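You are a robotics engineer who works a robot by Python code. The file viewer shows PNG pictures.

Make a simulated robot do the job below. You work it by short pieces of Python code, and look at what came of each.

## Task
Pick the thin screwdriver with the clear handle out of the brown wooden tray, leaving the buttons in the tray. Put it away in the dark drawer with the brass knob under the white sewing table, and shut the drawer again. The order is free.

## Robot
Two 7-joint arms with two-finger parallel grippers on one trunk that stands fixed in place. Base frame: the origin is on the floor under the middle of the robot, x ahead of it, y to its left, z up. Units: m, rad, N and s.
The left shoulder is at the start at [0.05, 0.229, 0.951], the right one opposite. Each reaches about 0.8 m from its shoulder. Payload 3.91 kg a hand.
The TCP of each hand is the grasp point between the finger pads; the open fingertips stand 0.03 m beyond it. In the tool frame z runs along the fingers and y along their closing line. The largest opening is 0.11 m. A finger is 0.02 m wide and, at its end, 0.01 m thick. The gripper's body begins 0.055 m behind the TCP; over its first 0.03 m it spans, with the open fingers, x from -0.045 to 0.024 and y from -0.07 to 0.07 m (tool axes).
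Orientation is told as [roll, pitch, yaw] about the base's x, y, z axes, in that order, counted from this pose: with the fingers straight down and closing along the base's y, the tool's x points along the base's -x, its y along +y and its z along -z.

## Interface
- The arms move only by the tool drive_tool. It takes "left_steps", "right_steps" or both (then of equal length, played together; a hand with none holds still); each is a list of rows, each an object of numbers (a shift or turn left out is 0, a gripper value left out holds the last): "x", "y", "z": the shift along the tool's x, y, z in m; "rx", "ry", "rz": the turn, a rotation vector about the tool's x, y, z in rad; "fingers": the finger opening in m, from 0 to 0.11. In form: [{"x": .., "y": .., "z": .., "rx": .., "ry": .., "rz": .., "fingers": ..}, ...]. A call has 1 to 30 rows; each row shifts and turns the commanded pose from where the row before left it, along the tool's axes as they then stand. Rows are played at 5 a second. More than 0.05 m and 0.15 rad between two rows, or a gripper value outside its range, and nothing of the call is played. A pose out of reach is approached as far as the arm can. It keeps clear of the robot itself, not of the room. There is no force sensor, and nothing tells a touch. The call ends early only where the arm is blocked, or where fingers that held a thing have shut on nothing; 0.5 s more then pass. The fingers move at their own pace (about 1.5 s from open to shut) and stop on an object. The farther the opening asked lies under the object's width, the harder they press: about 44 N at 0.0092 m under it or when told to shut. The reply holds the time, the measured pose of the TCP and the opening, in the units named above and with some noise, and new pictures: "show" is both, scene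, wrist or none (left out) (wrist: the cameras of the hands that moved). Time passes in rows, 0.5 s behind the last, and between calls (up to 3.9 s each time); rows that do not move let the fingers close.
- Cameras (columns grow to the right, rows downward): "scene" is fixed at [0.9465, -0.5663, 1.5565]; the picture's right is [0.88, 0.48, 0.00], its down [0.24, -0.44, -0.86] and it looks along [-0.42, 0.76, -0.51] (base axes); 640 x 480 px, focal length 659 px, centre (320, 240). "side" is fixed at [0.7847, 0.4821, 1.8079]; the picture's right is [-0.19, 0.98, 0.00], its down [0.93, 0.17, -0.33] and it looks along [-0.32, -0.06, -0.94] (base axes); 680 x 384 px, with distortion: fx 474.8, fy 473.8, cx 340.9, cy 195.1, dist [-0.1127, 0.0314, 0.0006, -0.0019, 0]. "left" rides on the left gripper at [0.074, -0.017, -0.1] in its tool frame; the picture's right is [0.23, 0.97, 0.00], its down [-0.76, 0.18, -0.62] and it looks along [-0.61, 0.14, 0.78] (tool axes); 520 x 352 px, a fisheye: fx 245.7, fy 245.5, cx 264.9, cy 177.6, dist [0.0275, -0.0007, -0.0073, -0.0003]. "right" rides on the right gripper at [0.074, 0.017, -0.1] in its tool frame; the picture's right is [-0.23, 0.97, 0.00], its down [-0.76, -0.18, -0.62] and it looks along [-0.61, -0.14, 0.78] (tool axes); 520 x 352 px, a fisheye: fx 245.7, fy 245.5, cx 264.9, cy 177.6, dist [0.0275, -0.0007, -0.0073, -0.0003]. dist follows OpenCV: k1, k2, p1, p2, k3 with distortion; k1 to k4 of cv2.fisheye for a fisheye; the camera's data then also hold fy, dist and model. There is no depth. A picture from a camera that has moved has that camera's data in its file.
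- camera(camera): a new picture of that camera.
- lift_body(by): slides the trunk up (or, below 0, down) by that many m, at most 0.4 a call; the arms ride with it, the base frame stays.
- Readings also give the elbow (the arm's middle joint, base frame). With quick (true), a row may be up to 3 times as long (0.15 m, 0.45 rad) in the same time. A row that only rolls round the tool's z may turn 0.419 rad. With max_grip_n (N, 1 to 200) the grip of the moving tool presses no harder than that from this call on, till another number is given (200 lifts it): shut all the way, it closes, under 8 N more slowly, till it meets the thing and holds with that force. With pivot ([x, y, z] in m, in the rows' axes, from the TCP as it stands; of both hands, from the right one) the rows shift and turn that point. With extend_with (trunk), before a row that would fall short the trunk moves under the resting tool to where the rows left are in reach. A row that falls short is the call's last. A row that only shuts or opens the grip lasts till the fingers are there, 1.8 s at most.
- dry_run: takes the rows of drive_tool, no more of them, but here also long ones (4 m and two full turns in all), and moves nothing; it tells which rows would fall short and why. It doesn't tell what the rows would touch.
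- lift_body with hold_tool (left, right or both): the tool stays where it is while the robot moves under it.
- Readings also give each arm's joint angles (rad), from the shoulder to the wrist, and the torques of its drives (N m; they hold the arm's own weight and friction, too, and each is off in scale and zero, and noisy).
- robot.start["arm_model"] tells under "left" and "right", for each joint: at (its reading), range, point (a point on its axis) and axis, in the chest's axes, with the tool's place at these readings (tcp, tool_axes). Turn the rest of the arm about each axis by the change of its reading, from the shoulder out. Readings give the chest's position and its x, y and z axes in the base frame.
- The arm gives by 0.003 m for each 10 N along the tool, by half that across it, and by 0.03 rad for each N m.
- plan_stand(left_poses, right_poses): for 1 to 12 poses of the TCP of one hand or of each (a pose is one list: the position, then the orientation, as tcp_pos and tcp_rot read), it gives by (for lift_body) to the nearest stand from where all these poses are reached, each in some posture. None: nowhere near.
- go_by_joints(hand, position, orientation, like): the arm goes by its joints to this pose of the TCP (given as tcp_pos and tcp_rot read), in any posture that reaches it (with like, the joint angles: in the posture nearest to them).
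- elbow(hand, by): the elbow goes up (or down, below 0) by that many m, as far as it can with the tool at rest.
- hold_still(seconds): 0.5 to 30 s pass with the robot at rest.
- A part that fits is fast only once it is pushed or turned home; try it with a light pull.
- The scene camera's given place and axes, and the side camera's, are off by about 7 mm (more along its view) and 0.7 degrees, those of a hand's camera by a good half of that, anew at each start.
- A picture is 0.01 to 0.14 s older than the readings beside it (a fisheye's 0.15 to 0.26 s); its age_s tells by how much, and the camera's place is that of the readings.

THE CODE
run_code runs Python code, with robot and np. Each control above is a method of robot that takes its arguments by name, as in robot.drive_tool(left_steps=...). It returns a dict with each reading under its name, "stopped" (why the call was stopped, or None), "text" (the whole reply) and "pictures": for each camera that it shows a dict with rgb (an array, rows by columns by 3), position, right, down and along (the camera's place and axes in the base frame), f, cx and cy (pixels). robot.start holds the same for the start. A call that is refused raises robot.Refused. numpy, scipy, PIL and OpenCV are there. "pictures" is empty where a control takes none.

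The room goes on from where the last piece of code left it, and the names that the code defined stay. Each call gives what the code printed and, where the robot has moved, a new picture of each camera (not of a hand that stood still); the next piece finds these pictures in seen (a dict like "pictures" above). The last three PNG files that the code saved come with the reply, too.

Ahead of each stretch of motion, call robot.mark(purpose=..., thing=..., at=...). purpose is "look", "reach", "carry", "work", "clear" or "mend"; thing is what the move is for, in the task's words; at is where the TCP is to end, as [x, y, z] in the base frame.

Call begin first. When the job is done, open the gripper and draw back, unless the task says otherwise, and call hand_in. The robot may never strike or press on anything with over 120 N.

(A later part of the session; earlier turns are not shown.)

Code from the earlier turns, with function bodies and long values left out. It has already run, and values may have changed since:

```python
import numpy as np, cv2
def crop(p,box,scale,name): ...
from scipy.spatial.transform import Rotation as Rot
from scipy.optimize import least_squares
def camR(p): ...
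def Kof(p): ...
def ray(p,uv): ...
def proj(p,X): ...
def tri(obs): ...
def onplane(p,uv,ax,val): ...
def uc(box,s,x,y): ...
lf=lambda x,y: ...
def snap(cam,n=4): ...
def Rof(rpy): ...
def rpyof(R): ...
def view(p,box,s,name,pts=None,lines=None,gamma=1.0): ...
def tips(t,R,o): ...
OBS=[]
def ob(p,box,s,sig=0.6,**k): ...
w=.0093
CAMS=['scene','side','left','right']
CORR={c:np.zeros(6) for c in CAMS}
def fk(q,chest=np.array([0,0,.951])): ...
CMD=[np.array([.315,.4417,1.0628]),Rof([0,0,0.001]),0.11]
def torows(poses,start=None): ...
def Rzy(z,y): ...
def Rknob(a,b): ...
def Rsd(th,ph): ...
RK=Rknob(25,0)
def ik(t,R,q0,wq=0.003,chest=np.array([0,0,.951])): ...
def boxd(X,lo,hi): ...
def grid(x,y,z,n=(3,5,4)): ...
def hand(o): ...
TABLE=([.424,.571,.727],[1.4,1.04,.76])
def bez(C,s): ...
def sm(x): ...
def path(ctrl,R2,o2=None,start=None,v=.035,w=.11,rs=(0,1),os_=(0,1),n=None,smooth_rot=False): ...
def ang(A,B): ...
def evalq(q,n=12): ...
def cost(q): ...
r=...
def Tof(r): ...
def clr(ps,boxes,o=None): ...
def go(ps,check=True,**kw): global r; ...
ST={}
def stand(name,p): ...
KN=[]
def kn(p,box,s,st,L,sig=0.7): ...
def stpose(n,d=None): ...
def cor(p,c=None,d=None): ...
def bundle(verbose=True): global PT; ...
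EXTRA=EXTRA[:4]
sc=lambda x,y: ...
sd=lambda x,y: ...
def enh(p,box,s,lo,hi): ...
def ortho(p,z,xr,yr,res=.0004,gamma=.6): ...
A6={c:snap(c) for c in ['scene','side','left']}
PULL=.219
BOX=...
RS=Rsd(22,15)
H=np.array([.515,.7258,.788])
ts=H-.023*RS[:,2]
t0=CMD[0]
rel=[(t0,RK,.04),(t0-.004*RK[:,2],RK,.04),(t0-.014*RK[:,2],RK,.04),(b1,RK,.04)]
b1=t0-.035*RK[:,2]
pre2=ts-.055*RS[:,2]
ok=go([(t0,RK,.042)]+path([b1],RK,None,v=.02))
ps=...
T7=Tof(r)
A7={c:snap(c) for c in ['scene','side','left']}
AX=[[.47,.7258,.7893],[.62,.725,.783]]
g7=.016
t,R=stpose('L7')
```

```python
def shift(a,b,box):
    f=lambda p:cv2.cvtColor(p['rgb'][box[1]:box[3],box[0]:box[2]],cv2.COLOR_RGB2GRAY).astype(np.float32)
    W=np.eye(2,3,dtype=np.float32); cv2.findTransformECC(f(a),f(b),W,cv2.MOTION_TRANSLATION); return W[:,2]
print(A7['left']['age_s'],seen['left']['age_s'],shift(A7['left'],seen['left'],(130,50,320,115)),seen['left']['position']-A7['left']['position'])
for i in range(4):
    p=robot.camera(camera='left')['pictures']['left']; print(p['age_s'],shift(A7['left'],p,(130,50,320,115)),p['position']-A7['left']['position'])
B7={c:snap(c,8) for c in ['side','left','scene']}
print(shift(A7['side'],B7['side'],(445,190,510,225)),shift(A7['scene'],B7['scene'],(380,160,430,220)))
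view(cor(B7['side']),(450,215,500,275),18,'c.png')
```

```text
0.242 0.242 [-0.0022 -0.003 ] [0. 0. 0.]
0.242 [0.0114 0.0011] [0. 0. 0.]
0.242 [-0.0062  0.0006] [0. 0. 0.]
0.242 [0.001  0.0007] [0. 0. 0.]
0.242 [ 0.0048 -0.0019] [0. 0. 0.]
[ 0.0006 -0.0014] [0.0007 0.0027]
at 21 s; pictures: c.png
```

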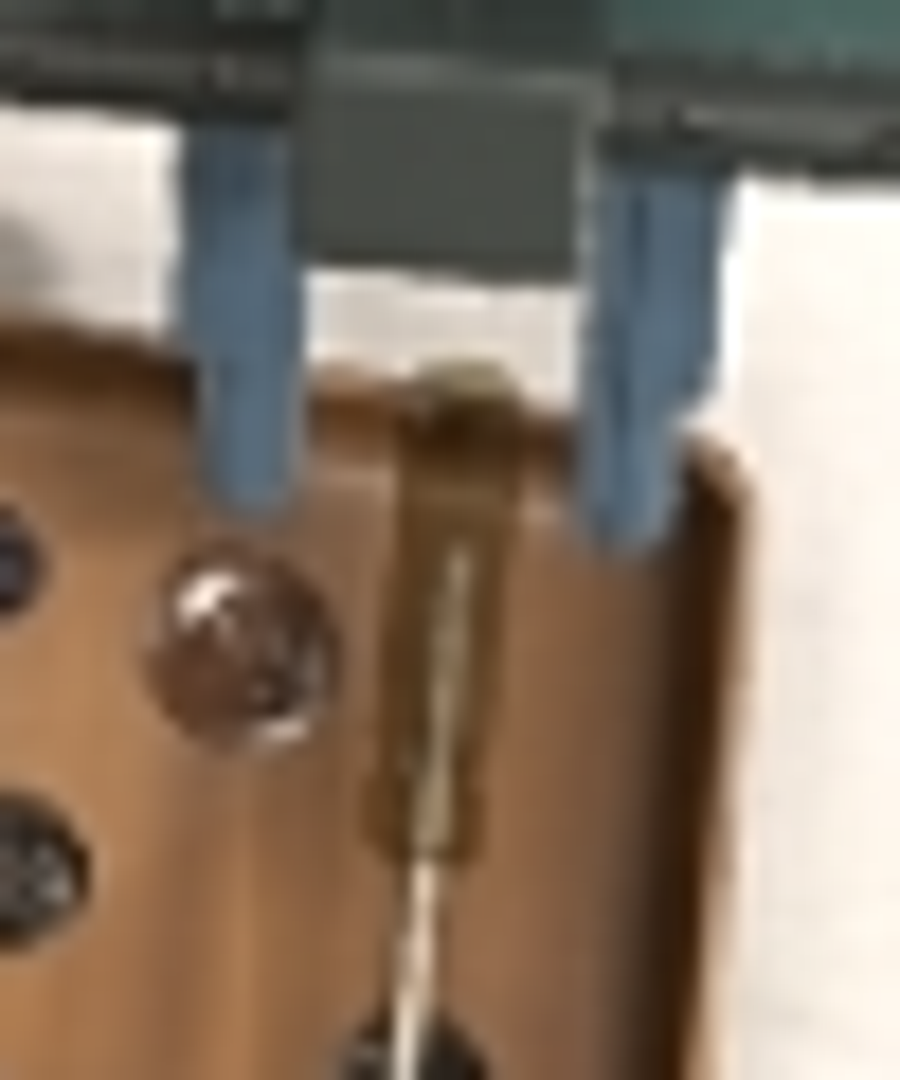

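```python
SIG={}
def split(n,sig=(.004,.008)):
    ST[n+'f']=[ST[n][0],ST[n][1],np.zeros(6)]; SIG[n]=sig
    KN[:]=[(p,st+'f' if st==n and p['cam']!='left' else st,X,uv,s) for p,st,X,uv,s in KN]
for n in('L1','L2','L7'): split(n)
def bundle(verbose=True):
    global PT
    names=sorted({o[1] for o in OBS}); names=[n for n in names if sum(o[1]==n for o in OBS)>1]; sn=list(ST); k0=36;k1=k0+6*len(sn)
    X0=np.array([tri([(cor(o[0]),o[2]) for o in OBS if o[1]==n])[0] for n in names])
    def res(x,show=False):
        C=dict(zip(CAMS,x[:k0].reshape(-1,9))); D=dict(zip(sn,x[k0:k1].reshape(-1,6))); X=dict(zip(names,x[k1:].reshape(-1,3))); r=[]; cache={}
        def cp(p):
            k=p.get('st',p['cam'])
            if k not in cache: cache[k]=cor(p,C[p['cam']],D.get(p.get('st')))
            return cache[k]
        for c in CAMS:
            k=1 if c in('scene','side') else .55
            r+=list(C[c]/np.r_[k*np.array([.004,.004,.007,.008,.008,.008]),.002,.003,.003])
        for n in sn: a,b=SIG.get(n,(.0008,.002)); r+=list(D[n]/np.array([a]*3+[b]*3))
        for p,n,uv,s in OBS:
            if n in X:
                e=proj(cp(p),X[n])[0]-uv; r+=list(e/s)
                if show and np.abs(e).max()>1.2: print('  res',p.get('st',p['cam']),n,e.round(1))
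        for p,st,Y,uv,s in KN:
            t,R=stpose(st,D[st]); e=proj(cp(p),t+R@Y)[0]-uv; r+=list(e/s)
            if show and np.abs(e).max()>1.2: print('  res kn',p['cam'],st,e.round(1))
        for n in names:
            if n.startswith('f_'): r.append(X[n][2]/.002)
        r+=[f(X) for f in EXTRA]
        return np.array(r)
    s=least_squares(res,np.r_[np.concatenate([CORR[c] for c in CAMS]),np.concatenate([ST[n][2] for n in sn]),X0.ravel()],loss='soft_l1',f_scale=2,x_scale=.01,max_nfev=10)
    res(s.x,verbose)
    for c,v in zip(CAMS,s.x[:k0].reshape(-1,9)): CORR[c]=v
    for n,v in zip(sn,s.x[k0:k1].reshape(-1,6)): ST[n][2]=v
    PT=dict(zip(names,s.x[k1:].reshape(-1,3)))
    if verbose:
        print(CORR)
        for n in sn: print(n,'true-read (base)',ST[n][1]@ST[n][2][:3],ST[n][1]@ST[n][2][3:])
        for n in names:
            if not n.startswith('f_'): print(n,PT[n])
bundle()
t,R=stpose('L7f'); print(t,CMD[0])
for k in ('butt','hend','tip2'): print(k,R.T@(PT[k]-t))
Hh=PT['butt']+(PT['hend']-PT['butt'])*.68; print(Hh,R.T@(Hh-t))
for d in (.021,.023,.025):
  for o in (.032,.015):
    print(d,o,tips(Hh-d*RS[:,2],RS,o)[:4].round(4).tolist())
```

```text
res kn side L0 [-1.2 -0.4]
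  res kn left L7 [1.2 0.3]
{'scene': array([-0.0035, -0.0007, -0.0057, -0.0089, -0.0043,  0.0023, -0.0007,
        0.0001, -0.0002]), 'side': array([-0.001 , -0.0018,  0.0032,  0.0006, -0.0003,  0.0033,  0.0002,
       -0.    ,  0.    ]), 'left': array([-0.0006,  0.0013, -0.0032, -0.0006,  0.0083, -0.0046, -0.0017,
       -0.0011,  0.    ]), 'right': array([-0.0001,  0.001 ,  0.0033, -0.004 ,  0.0019, -0.0019,  0.0002,
       -0.0003, -0.0006])}
L0 true-read (base) [0.001  0.0009 0.0001] [ 0.0017 -0.0006  0.001 ]
R0 true-read (base) [0.0002 0.0002 0.0001] [ 0.0002 -0.0007 -0.0001]
L1 true-read (base) [-0.0009 -0.0002 -0.004 ] [0.0009 0.0125 0.0004]
L2 true-read (base) [-0.      0.0008 -0.0004] [-0.0013  0.0001 -0.0004]
L7 true-read (base) [-0.0025 -0.0057  0.002 ] [-0.0074  0.0004  0.0019]
L1f true-read (base) [ 0.0001  0.     -0.0001] [-0. -0.  0.]
L2f true-read (base) [-0.0005 -0.0007 -0.0002] [-0.     -0.0002  0.    ]
L7f true-read (base) [-0.0004 -0.0001  0.0001] [ 0.0001  0.0001 -0.    ]
b1 [0.5699 0.6776 0.7663]
b2 [0.4883 0.6301 0.7668]
b3 [0.5464 0.6536 0.7656]
b4 [0.5763 0.6356 0.7651]
b5 [0.5043 0.7065 0.7658]
b6 [0.5565 0.7337 0.7663]
b7 [0.4991 0.6738 0.7667]
b8 [0.5353 0.629  0.7662]
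b9 [0.5371 0.6806 0.7662]
butt [0.4699 0.7264 0.7882]
c1 [0.4275 0.5864 0.7595]
c2 [0.4271 1.0317 0.7598]
dl [0.4882 0.5953 0.6376]
dr [0.7447 0.5971 0.6379]
hend [0.5315 0.7272 0.7863]
knob [0.6157 0.5762 0.6816]
stem [0.6155 0.5957 0.682 ]
tip2 [0.6196 0.7273 0.7798]
[0.4851 0.7069 0.8578] [0.4858 0.7071 0.8579]
butt [0.041  0.0009 0.0614]
hend [-0.0155  0.0013  0.0862]
tip2 [-0.095   0.0001  0.1248]
[0.5118 0.7269 0.7869] [0.0026 0.0012 0.0783]
0.021 0.032 [[0.5059, 0.7146, 0.7711], [0.5059, 0.7049, 0.7685], [0.5245, 0.7127, 0.7783], [0.5245, 0.703, 0.7757]]
0.021 0.015 [[0.5059, 0.7228, 0.7733], [0.5059, 0.7131, 0.7707], [0.5245, 0.7209, 0.7805], [0.5245, 0.7112, 0.7779]]
0.023 0.032 [[0.5052, 0.7141, 0.7728], [0.5052, 0.7045, 0.7703], [0.5237, 0.7122, 0.7801], [0.5237, 0.7025, 0.7775]]
0.023 0.015 [[0.5052, 0.7223, 0.775], [0.5052, 0.7127, 0.7725], [0.5237, 0.7204, 0.7823], [0.5237, 0.7107, 0.7797]]
0.025 0.032 [[0.5044, 0.7136, 0.7746], [0.5044, 0.704, 0.7721], [0.523, 0.7117, 0.7819], [0.523, 0.702, 0.7793]]
0.025 0.015 [[0.5044, 0.7218, 0.7768], [0.5044, 0.7122, 0.7743], [0.523, 0.7199, 0.7841], [0.523, 0.7102, 0.7815]]
at 21 s; pictures: none, as the robot has not moved
```

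```python
ts=Hh-.0238*RS[:,2]+[.0005,0,0]
robot.mark(purpose="reach",thing="thin screwdriver with the clear handle",at=[float(x) for x in ts])
ps=path([ts],RS,None,v=.014); ps[0]=(ps[0][0],RS,.028)
go(ps+[(ts,RS,None),(ts,RS,0.0)],max_grip_n=20)
T8=Tof(r); A8={c:snap(c) for c in ['scene','side','left']}; stand('L8',A8['left'])
view(cor(A8['left']),(130,20,410,230),4.5,'a.png',np.r_[tips(*stpose('L8'),r['left_opening']),[PT[k] for k in('b1','b2','b3','b4','b5','b6','butt','hend')]])
view(cor(A8['scene']),(380,170,480,275),9,'b.png')
view(cor(A8['side']),(410,205,510,310),9,'c.png')
```

```text
t 23.5 stopped None pos [0.5041 0.7217 0.8073] err [ 0.0007  0.0005 -0.0009] rot err [0.0017 0.0002 0.0038] open 0.0143
 q [1.14, 0.831, 0.278, 0.677, 0.173, -1.517, -0.878] tau [11.68, 6.23, 0.07, 5.65, 0.12, 0.4, -0.09] elbow [0.2438, 0.4614, 0.8845] chest [0.0001, 0.0001, 0.9497]
["left joints allow a turn about the tool's z of: [2.269, -4.189]"]
at 24 s; pictures: scene, left, side, a.png, b.png, c.png
```

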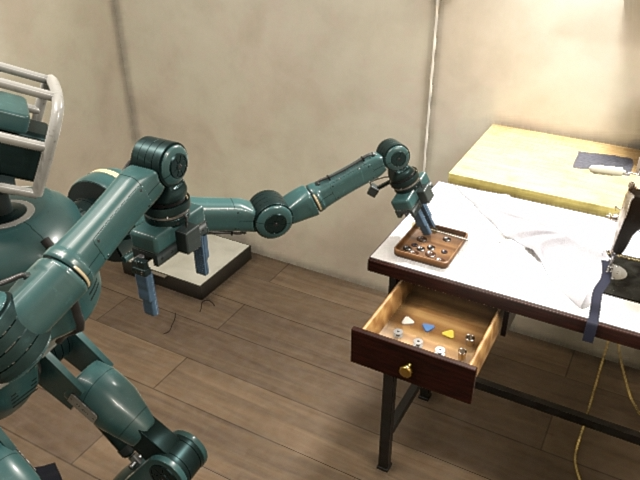

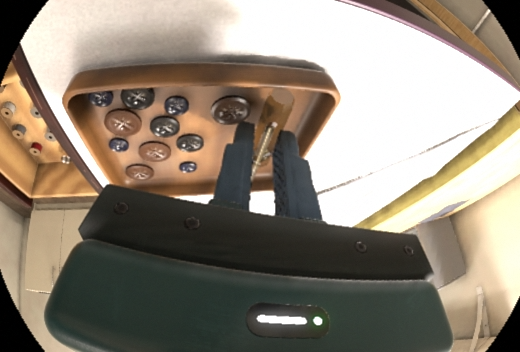

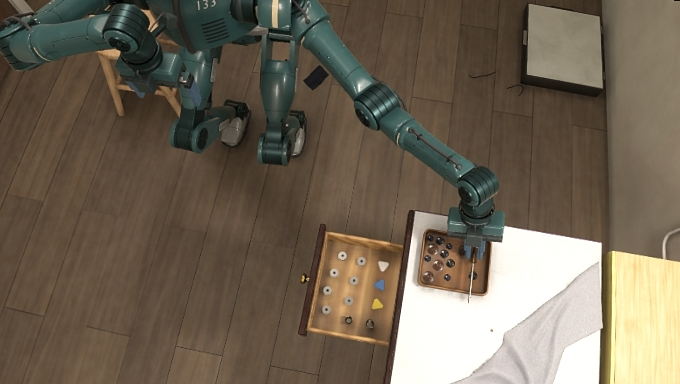

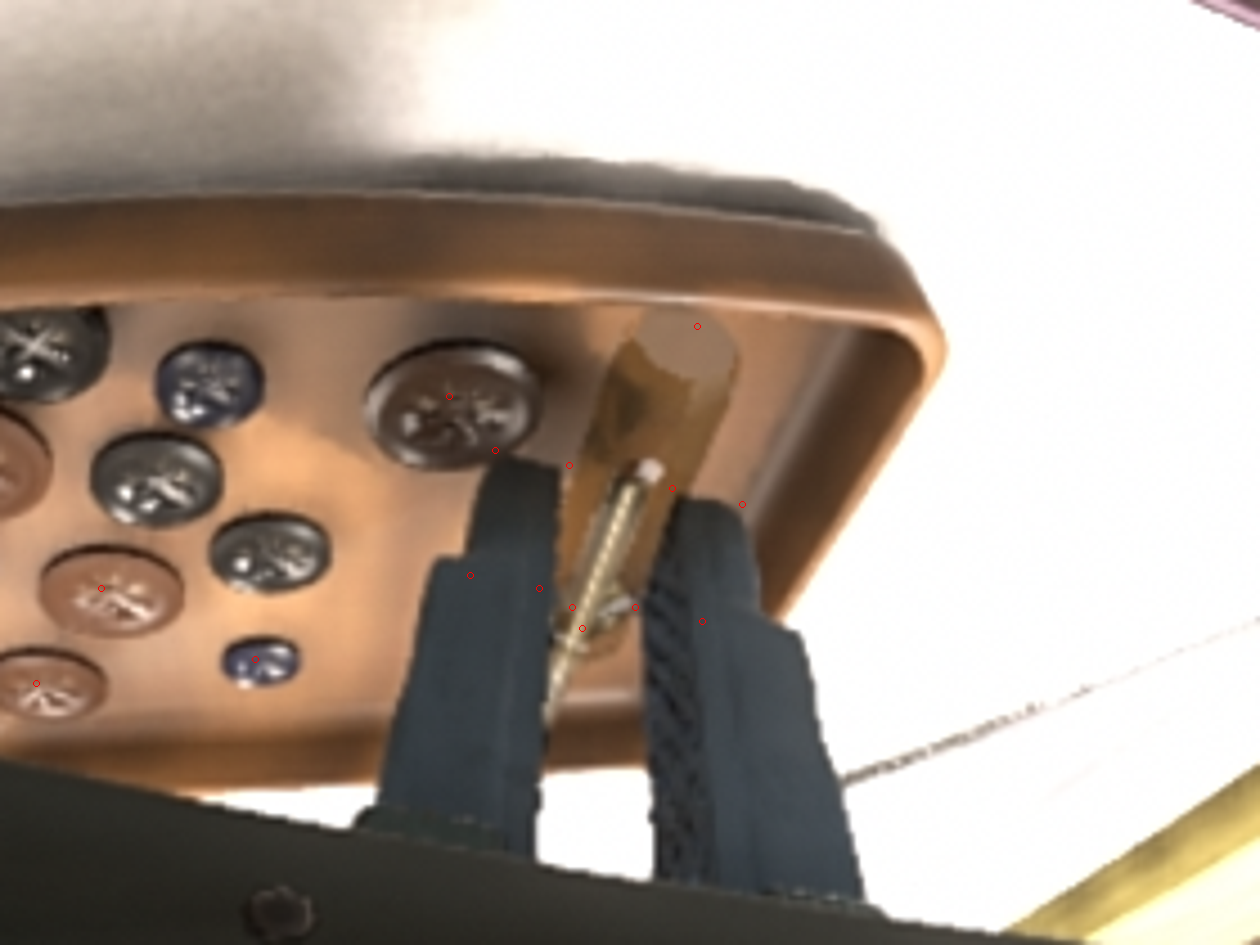

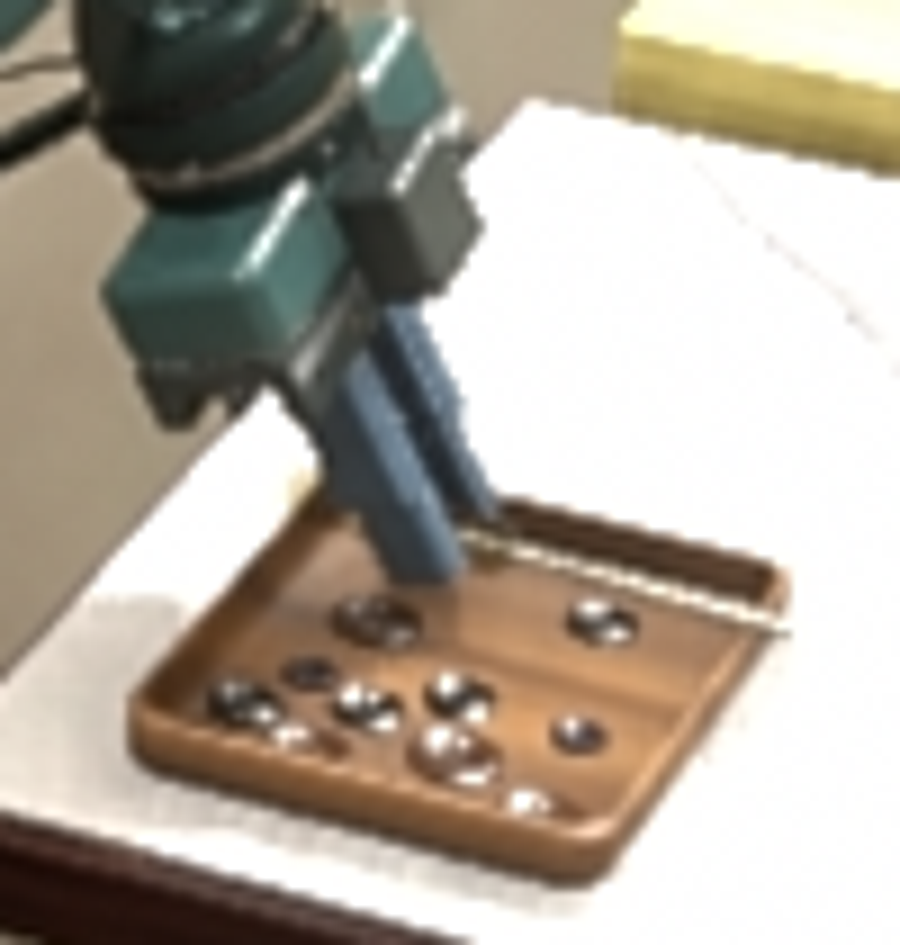

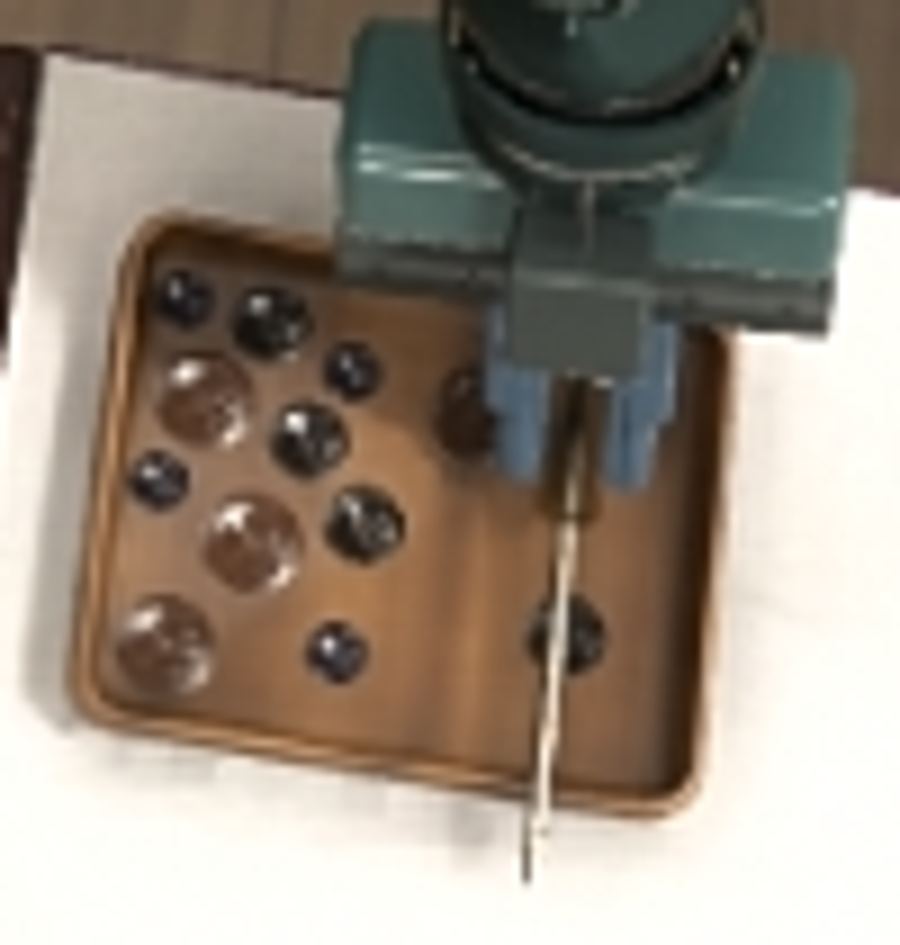

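```python
scc=cor(A6['scene']);sdc=cor(A6['side'])
print('drawer moved since release',shift(A6['side'],A8['side'],(325,240,390,330)))
D={}
for n,a,b in [('bob5',(338,498),(502,289)),('bob6',(478,566),(449,424)),('bob7',(631,626),(414,566)),('th1',(788,636),(414,700)),('th2',(843,541),(560,728)),('cw',(362,438),(617,289)),('cw2',(453,433),(649,365)),('cb',(541,503),(588,455)),('cy',(722,547),(577,625))]:
    D[n],e=tri([sc(*a),sd(*b)]);print(n,D[n],e)
SD={k:RS.T@(PT[k]-ts) for k in('butt','hend','tip2')}; SD['c']=RS.T@(Hh-ts); print(SD)
hand0=hand
def hand(o):
    h=hand0(o); h['body']=np.r_[grid((-.026,.026),(-.06,.06),(-.105,-.055),(5,14,6)),grid((-.047,-.02),(-.02,.02),(-.1,-.055))]
    if HOLD: h['sd']=np.linspace(SD['butt'],SD['tip2'],16)
    return h
HOLD=True
RP=Rsd(22,14); cp_=np.array([.576,.510,.6665]); tp=cp_-RP@SD['c']; hov=tp+[0,-.002,.03]
BOX['tray']=([.468,.61,.76],[.60,.765,.781])
ps=path([ts+[-.003,-.003,.085],(.54,.62,.89),(.565,.48,.90),(.567,.503,.80),hov],RP,None,v=.028)
for p,c in zip(ps+[(tp,RP,None)],clr(ps+[(tp,RP,None)],BOX,.015)): print(p[0].round(3),c)
print(robot.dry_run(left_steps=torows(ps+[(tp,RP,None)]))['text'])
```

```text
drawer moved since release [-0.2021 -0.03  ]
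bob5 [0.5461 0.4857 0.6619] [array([ 0.2, -0. ]), array([ 0. , -0.1])]
bob6 [0.5961 0.4758 0.6621] [array([ 0.1, -0. ]), array([ 0. , -0.1])]
bob7 [0.6459 0.4727 0.6614] [array([ 0.2, -0. ]), array([ 0. , -0.1])]
th1 [0.6907 0.4807 0.6699] [array([ 0.2, -0. ]), array([ 0. , -0.1])]
th2 [0.6911 0.5302 0.6702] [array([ 0.2, -0. ]), array([ 0. , -0.1])]
cw [0.5375 0.5255 0.6548] [array([ 0.1, -0. ]), array([ 0., -0.])]
cw2 [0.5622 0.5407 0.6556] [array([ 0.1, -0. ]), array([-0. , -0.1])]
cb [0.5972 0.5252 0.6522] [array([-0.2, -0.1]), array([0. , 0.2])]
cy [0.6547 0.5309 0.653 ] [array([ 0.2, -0. ]), array([ 0. , -0.1])]
{'butt': array([ 0.0388, -0.0001,  0.0066]), 'hend': array([-0.0176,  0.0001,  0.0316]), 'tip2': array([-0.0969, -0.0015,  0.0704]), 'c': array([0.0005, 0.    , 0.0236])}
[0.503 0.72  0.818] (0.002, 'tips', 'tray')
[0.505 0.714 0.837] (0.021, 'tips', 'tray')
[0.51  0.698 0.857] (0.041, 'tips', 'tray')
[0.516 0.675 0.869] (0.053, 'tips', 'tray')
[0.524 0.651 0.876] (0.06, 'tips', 'tray')
[0.531 0.625 0.878] (0.062, 'tips', 'tray')
[0.538 0.599 0.877] (0.064, 'tips', 'tray')
[0.545 0.574 0.872] (0.066, 'tips', 'tray')
[0.552 0.55  0.862] (0.065, 'tips', 'tray')
[0.557 0.53  0.847] (0.063, 'tips', 'table')
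[0.562 0.515 0.825] (0.05, 'tips', 'table')
[0.565 0.506 0.8  ] (0.043, 'tips', 'table')
[0.566 0.503 0.774] (0.044, 'sd', 'near')
[0.567 0.502 0.748] (0.028, 'sd', 'near')
[0.568 0.503 0.728] (0.027, 'sd', 'near')
[0.568 0.503 0.718] (0.024, 'body', 'table')
[0.568 0.505 0.688] (0.013, 'body', 'near')
every row is in reach
at 24 s; pictures: scene, side
```

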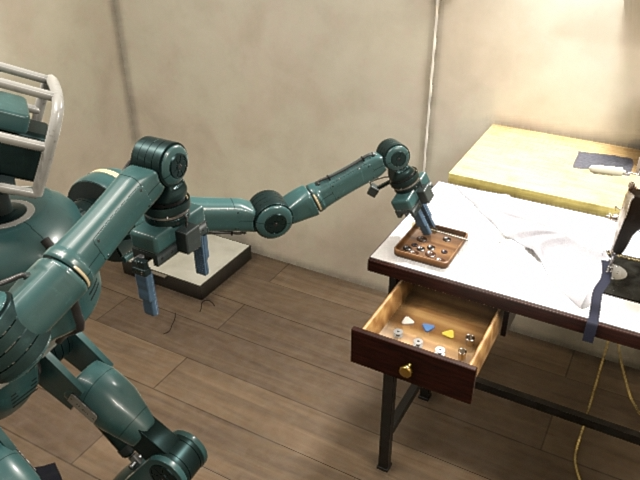

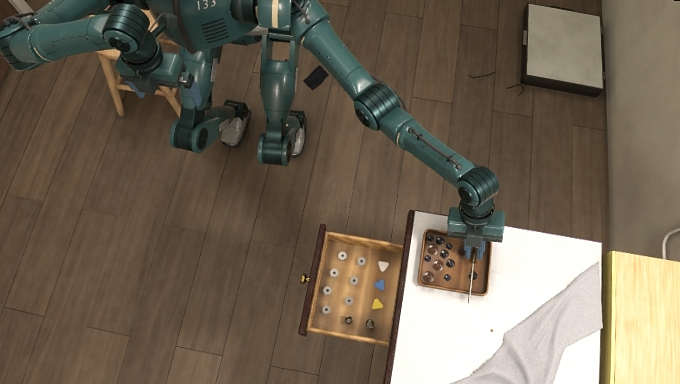

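```python
RP=Rot.from_euler('z',-2,degrees=True).as_matrix()@Rsd(22,14); tp=cp_-RP@SD['c']; hov=tp+[0,-.001,.033]
robot.mark(purpose="carry",thing="thin screwdriver with the clear handle",at=[float(x) for x in tp])
ps=path([ts+[-.003,-.003,.08],(.54,.62,.88),(.565,.48,.89),(.567,.503,.80),hov],RP,None,v=.028)
go(ps+[(hov,RP,None)])
T9=Tof(r); A9={c:snap(c) for c in ['scene','side','left']}; stand('L9',A9['left'])
t,R=stpose('L9'); W=[t+R@v for v in SD.values()]
view(cor(A9['left']),(110,0,410,230),4.5,'a.png',np.r_[list(D.values()),W])
view(cor(A9['scene']),(370,240,510,380),7,'b.png',W,gamma=.7)
view(cor(A9['side']),(300,220,420,350),8,'c.png',W)
```

```text
t 26.9 stopped None pos [0.5667 0.5046 0.7172] err [-0.0007  0.0006 -0.0037] rot err [0.0003 0.0015 0.002 ] open 0.0138
 q [0.716, 0.415, 0.257, 1.321, 0.098, -1.67, -0.49] tau [12.9, 5.08, 0.84, 5.85, -0.08, 0.41, -0.06] elbow [0.2485, 0.3603, 0.7508] chest [0.0001, 0.0001, 0.9496]
["left joints allow a turn about the tool's z of: [2.967, -4.189]"]
at 27 s; pictures: scene, left, side, a.png, b.png, c.png
```

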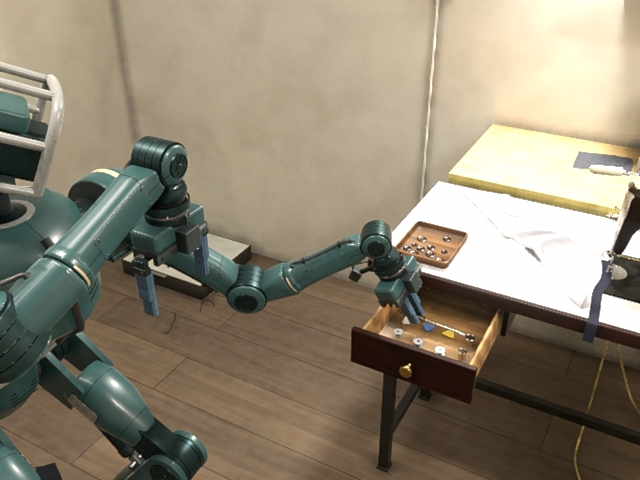

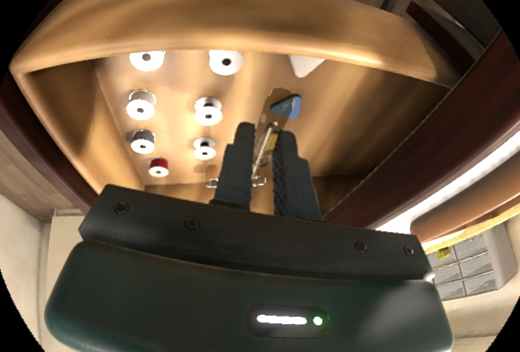

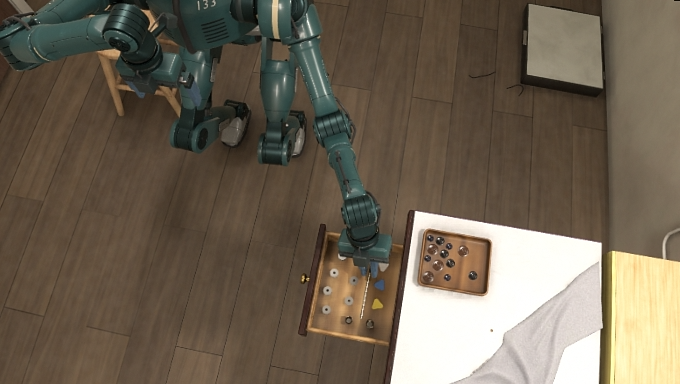

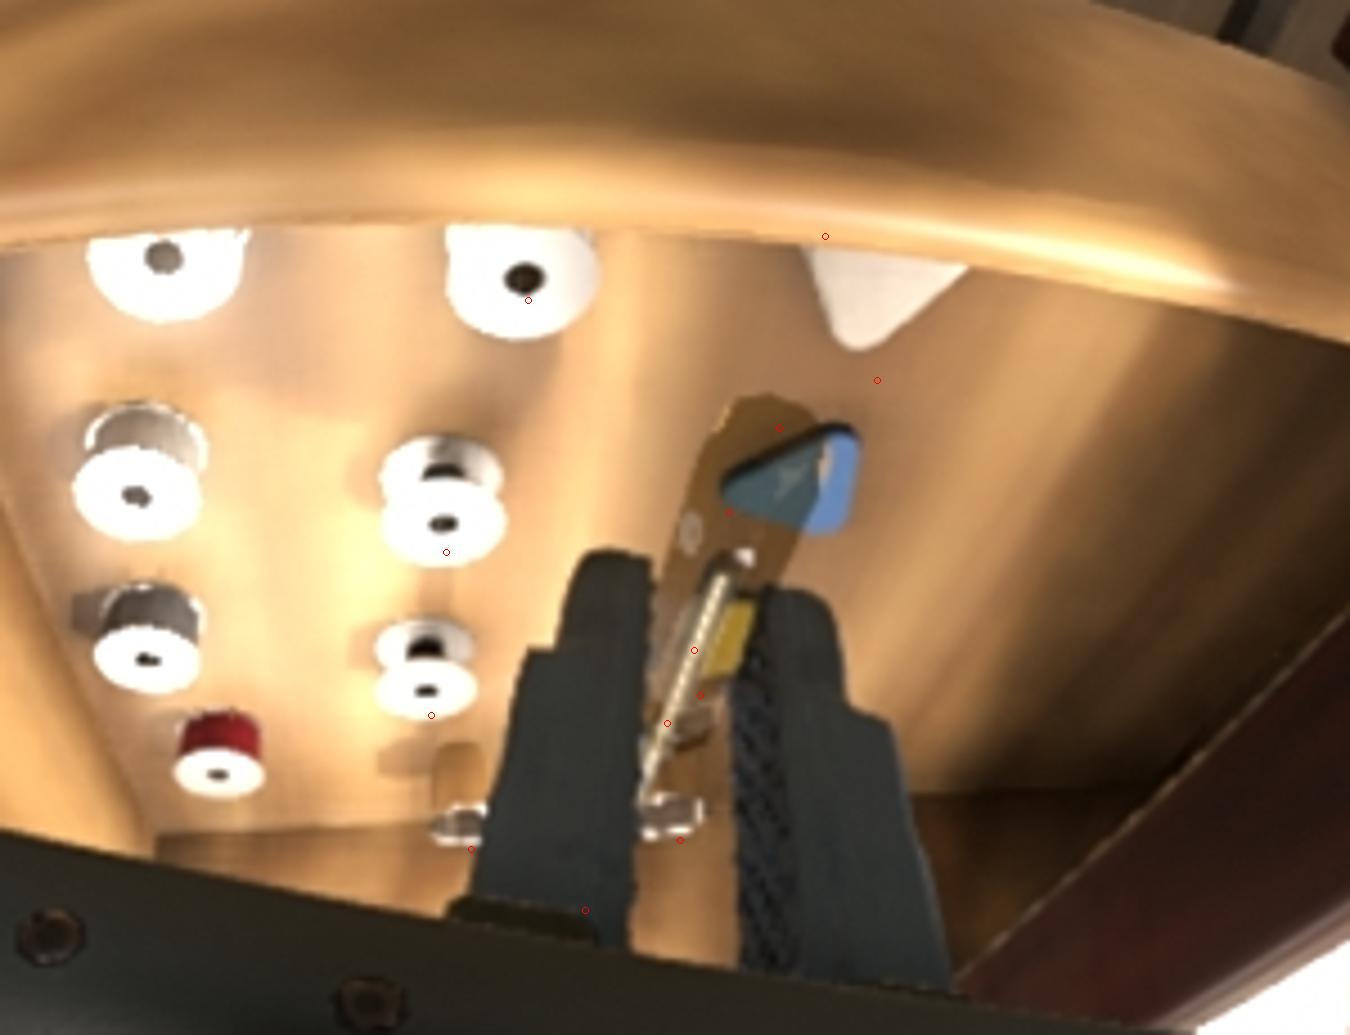

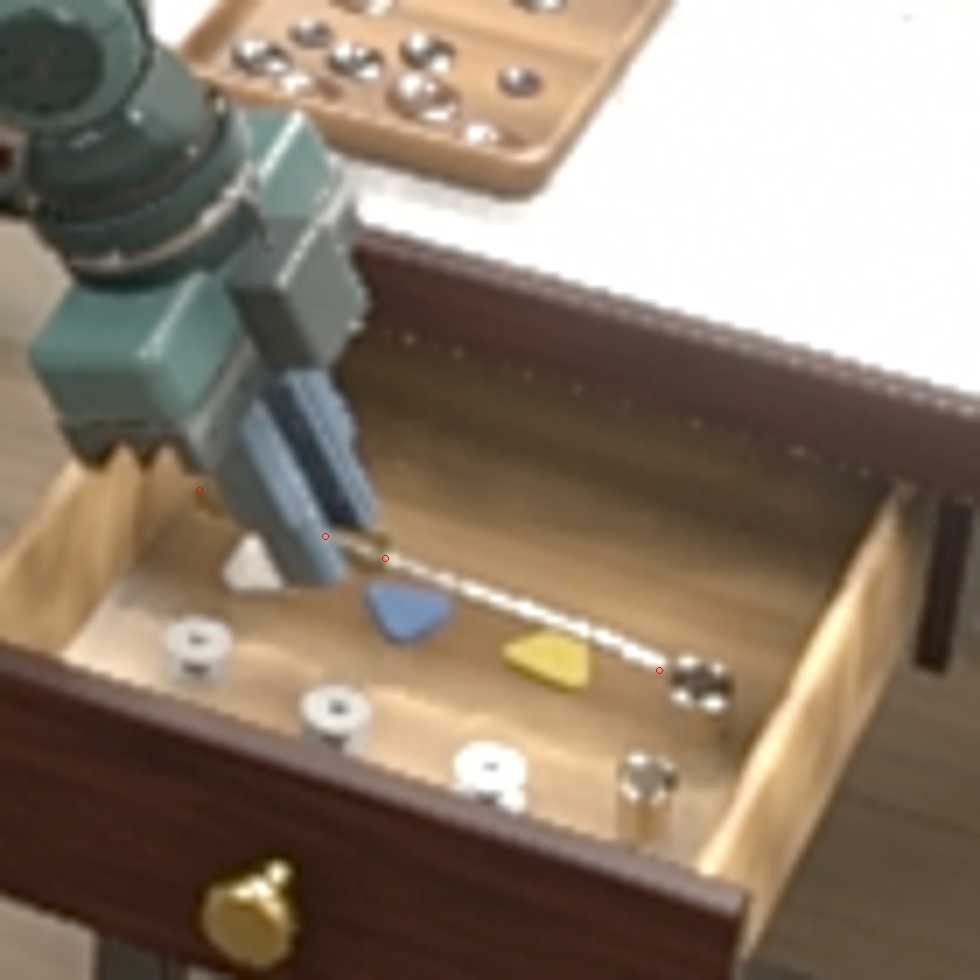

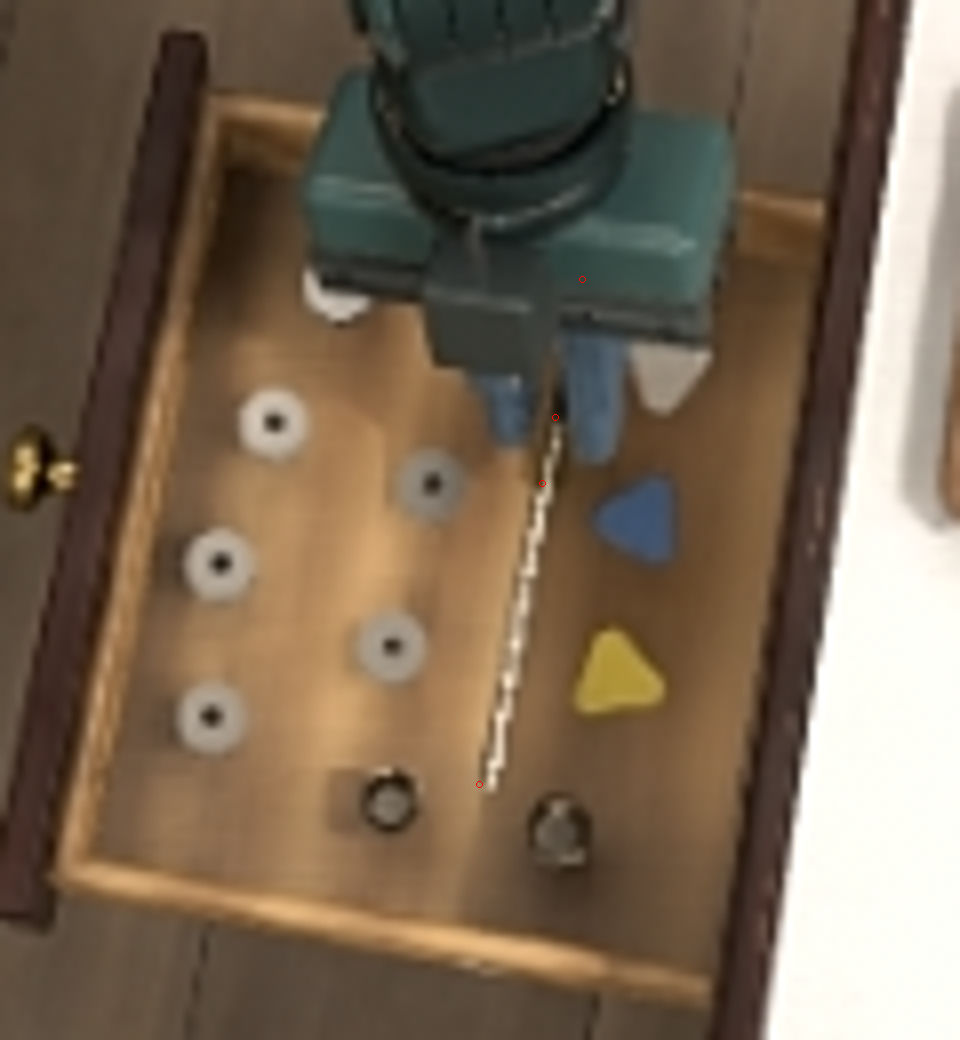

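```python
print(len(ps),ST['L9'][0],T9[0],CMD[0],fk(np.array(r['left_joint angles']),np.array(r['chest position']))[0],A9['left']['age_s'])
ob(A6['scene'],(350,260),7,sig=.4,bob5=(338,498),bob6=(478,566),bob7=(631,626))
ob(A6['side'],(290,220),7,sig=.4,bob5=(502,289),bob6=(449,424),bob7=(414,566),bob1=(369,250),bob2=(312,370),bob3=(264,493),bob4=(256,628))
ob(A9['left'],(110,0),4.5,sig=.4,bob5=(524,278),bob6=(443,523),bob7=(427,691),bob1=(164,257),bob2=(136,496),bob3=(148,659),bob4=(219,774))
ob(A8['left'],(130,20),4.5,b1=(261,662),b3=(112,593),b5=(454,407),b7=(210,386),b9=(270,553))
ST['L9f']=[ST['L9'][0],ST['L9'][1],np.zeros(6)]; SIG['L9']=(.002,.004)
kn(A9['side'],(300,220),8,'L9f',[((-w,-.012,.03),(510,447)),((-w,.012,.03),(594,464))],.6)
kn(A9['scene'],(370,240),7,'L9f',[((0,-.016,.03),(310,587))],.6)
kn(A9['left'],(110,0),4.5,'L9',[((w,-.0078,.03),(650,558)),((w,.0078,.03),(768,587))],1)
bundle()
lc=cor(A9['left'])
def zat(p,uv,xy):
    o,d=ray(p,uv); s=((np.array(xy)-o[:2])@d[:2])/(d[:2]@d[:2]); return o+s*d
U=lambda x,y:uc((110,0),4.5,x,y)
print('diam',np.linalg.norm(onplane(lc,U(380,523),2,PT['bob6'][2])-onplane(lc,U(507,521),2,PT['bob6'][2])))
for k,xy in [('bob6',(445,433)),('bob7',(427,616)),('bob2',(148,400)),('bob3',(157,580))]:
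    o,d=ray(lc,U(*xy)); print(k,'base',zat(lc,U(*xy),PT[k][:2]-.0103*d[:2]/np.linalg.norm(d[:2])))
print('wall top',onplane(lc,U(600,226),0,.506))
print(tips(*stpose('L9f'),.015)[:4])
```

```text
15 [0.5676 0.5028 0.7187] [0.5667 0.5046 0.7172] [0.5674 0.504  0.7209] [0.5671 0.5031 0.7175] 0.229
  res kn side L0 [-1.2 -0.5]
  res kn left L0 [ 0.1 -1.3]
  res kn left L7 [1.3 0.4]
{'scene': array([-0.0032, -0.    , -0.0069, -0.0086, -0.0044,  0.0033, -0.0009,
        0.0002, -0.0001]), 'side': array([-0.0014, -0.0018,  0.0037,  0.0004,  0.0004,  0.004 ,  0.0003,
       -0.    , -0.    ]), 'left': array([-0.0004,  0.0014, -0.004 , -0.0003,  0.0073, -0.0048, -0.0016,
       -0.0009,  0.    ]), 'right': array([ 0.    ,  0.001 ,  0.0033, -0.0041,  0.0015, -0.0021,  0.0002,
       -0.0002, -0.0006])}
L0 true-read (base) [0.0012 0.0012 0.0002] [ 0.0016 -0.0004  0.001 ]
R0 true-read (base) [0.0002 0.0001 0.    ] [ 0.     -0.0006 -0.0002]
L1 true-read (base) [-0.0002 -0.     -0.0041] [ 0.0012  0.0131 -0.0001]
L2 true-read (base) [ 0.0003  0.0006 -0.0008] [-0.0014  0.0001 -0.0005]
L7 true-read (base) [-0.0013 -0.0053  0.0012] [-0.0069  0.0008  0.0021]
L1f true-read (base) [ 0.0002  0.0001 -0.0001] [-0. -0.  0.]
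L2f true-read (base) [-0.0004 -0.0006 -0.0003] [-0.0001 -0.0002  0.    ]
L7f true-read (base) [-0.0001 -0.0001 -0.    ] [ 0.0001  0.     -0.0001]
L8 true-read (base) [-0.0006 -0.0006 -0.0004] [-0.0001  0.     -0.0002]
L9 true-read (base) [0.0004 0.0006 0.0042] [-0.0001 -0.0006  0.0004]
L9f true-read (base) [-0.0003  0.0003 -0.    ] [0.     0.0001 0.    ]
b1 [0.5703 0.6778 0.766 ]
b2 [0.4887 0.6304 0.7667]
b3 [0.5469 0.654  0.7654]
b4 [0.5766 0.6358 0.7649]
b5 [0.5047 0.7066 0.7659]
b6 [0.5569 0.7338 0.7661]
b7 [0.4995 0.6741 0.7666]
b8 [0.5356 0.6293 0.7661]
b9 [0.5375 0.6808 0.7659]
bob1 [0.5413 0.4386 0.661 ]
bob2 [0.5862 0.4263 0.6603]
bob3 [0.631  0.4183 0.6597]
bob4 [0.6763 0.424  0.6594]
bob5 [0.5462 0.4858 0.6613]
bob6 [0.5957 0.4759 0.6605]
bob7 [0.6458 0.4725 0.6601]
butt [0.4703 0.7265 0.7881]
c1 [0.4277 0.5866 0.7592]
c2 [0.4275 1.032  0.7595]
dl [0.4884 0.5954 0.637 ]
dr [0.7451 0.597  0.6373]
hend [0.5319 0.7273 0.786 ]
knob [0.616  0.5762 0.6811]
stem [0.6158 0.5957 0.6816]
tip2 [0.6199 0.7273 0.7796]
diam 0.021010952125344977
bob6 base [0.5854 0.4762 0.6496]
bob7 base [0.6355 0.4728 0.6489]
bob2 base [0.576  0.4285 0.6491]
bob3 base [0.621  0.421  0.6486]
wall top [0.506  0.4863 0.711 ]
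[[0.5692 0.5034 0.6863]
 [0.5688 0.4937 0.6838]
 [0.5877 0.5009 0.6934]
 [0.5873 0.4912 0.691 ]]
at 27 s; pictures: none, as the robot has not moved
```

```python
RP=Rot.from_euler('z',-2.5,degrees=True).as_matrix()@Rsd(20,9); cp_=np.array([.575,.5108,.6637]); tp=cp_-RP@SD['c']
print(clr([(tp,RP,.023)],BOX),[min(boxd(v@RP.T+tp,*TABLE).min() for v in hand(.023).values())],tips(tp,RP,.023)[:4],tp+RP@SD['tip2'])
robot.mark(purpose="carry",thing="thin screwdriver with the clear handle",at=[float(x) for x in tp])
t0,R1=CMD[0],CMD[1]; rv=Rot.from_matrix(R1.T@RP).as_rotvec()
ps=[(t0+(tp-t0)*s,R1@Rot.from_rotvec(rv*min(1,s/.8)).as_matrix(),None) for s in (.15,.38,.6,.78,.9,.97,1)]
go(ps)
T10=Tof(r); A10={c:snap(c) for c in ['scene','side','left']}
view(A10['left'],(110,0,410,230),4.5,'a.png')
view(A10['scene'],(370,250,510,390),7,'b.png',gamma=.7)
view(A10['side'],(300,220,420,350),8,'c.png')
```

```text
[(0.009, 'body', 'table')] [np.float64(0.008955695349449178)] [[0.5678 0.5012 0.6528]
 [0.5674 0.4913 0.6512]
 [0.5865 0.4993 0.6595]
 [0.5861 0.4894 0.6579]] [0.6824 0.5063 0.6529]
t 28.3 stopped None pos [0.5666 0.5071 0.6852] err [-0.0006 -0.0005 -0.0006] rot err [-0.0022  0.0036  0.0001] open 0.0138
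 q [0.717, 0.417, 0.29, 1.208, 0.141, -1.632, -0.508] tau [12.59, 5.25, 0.73, 5.99, -0.01, 0.41, -0.05] elbow [0.2492, 0.3606, 0.751] chest [0.0001, 0.0001, 0.9496]
["left joints allow a turn about the tool's z of: [2.967, -4.189]"]
at 28 s; pictures: scene, left, side, a.png, b.png, c.png
```

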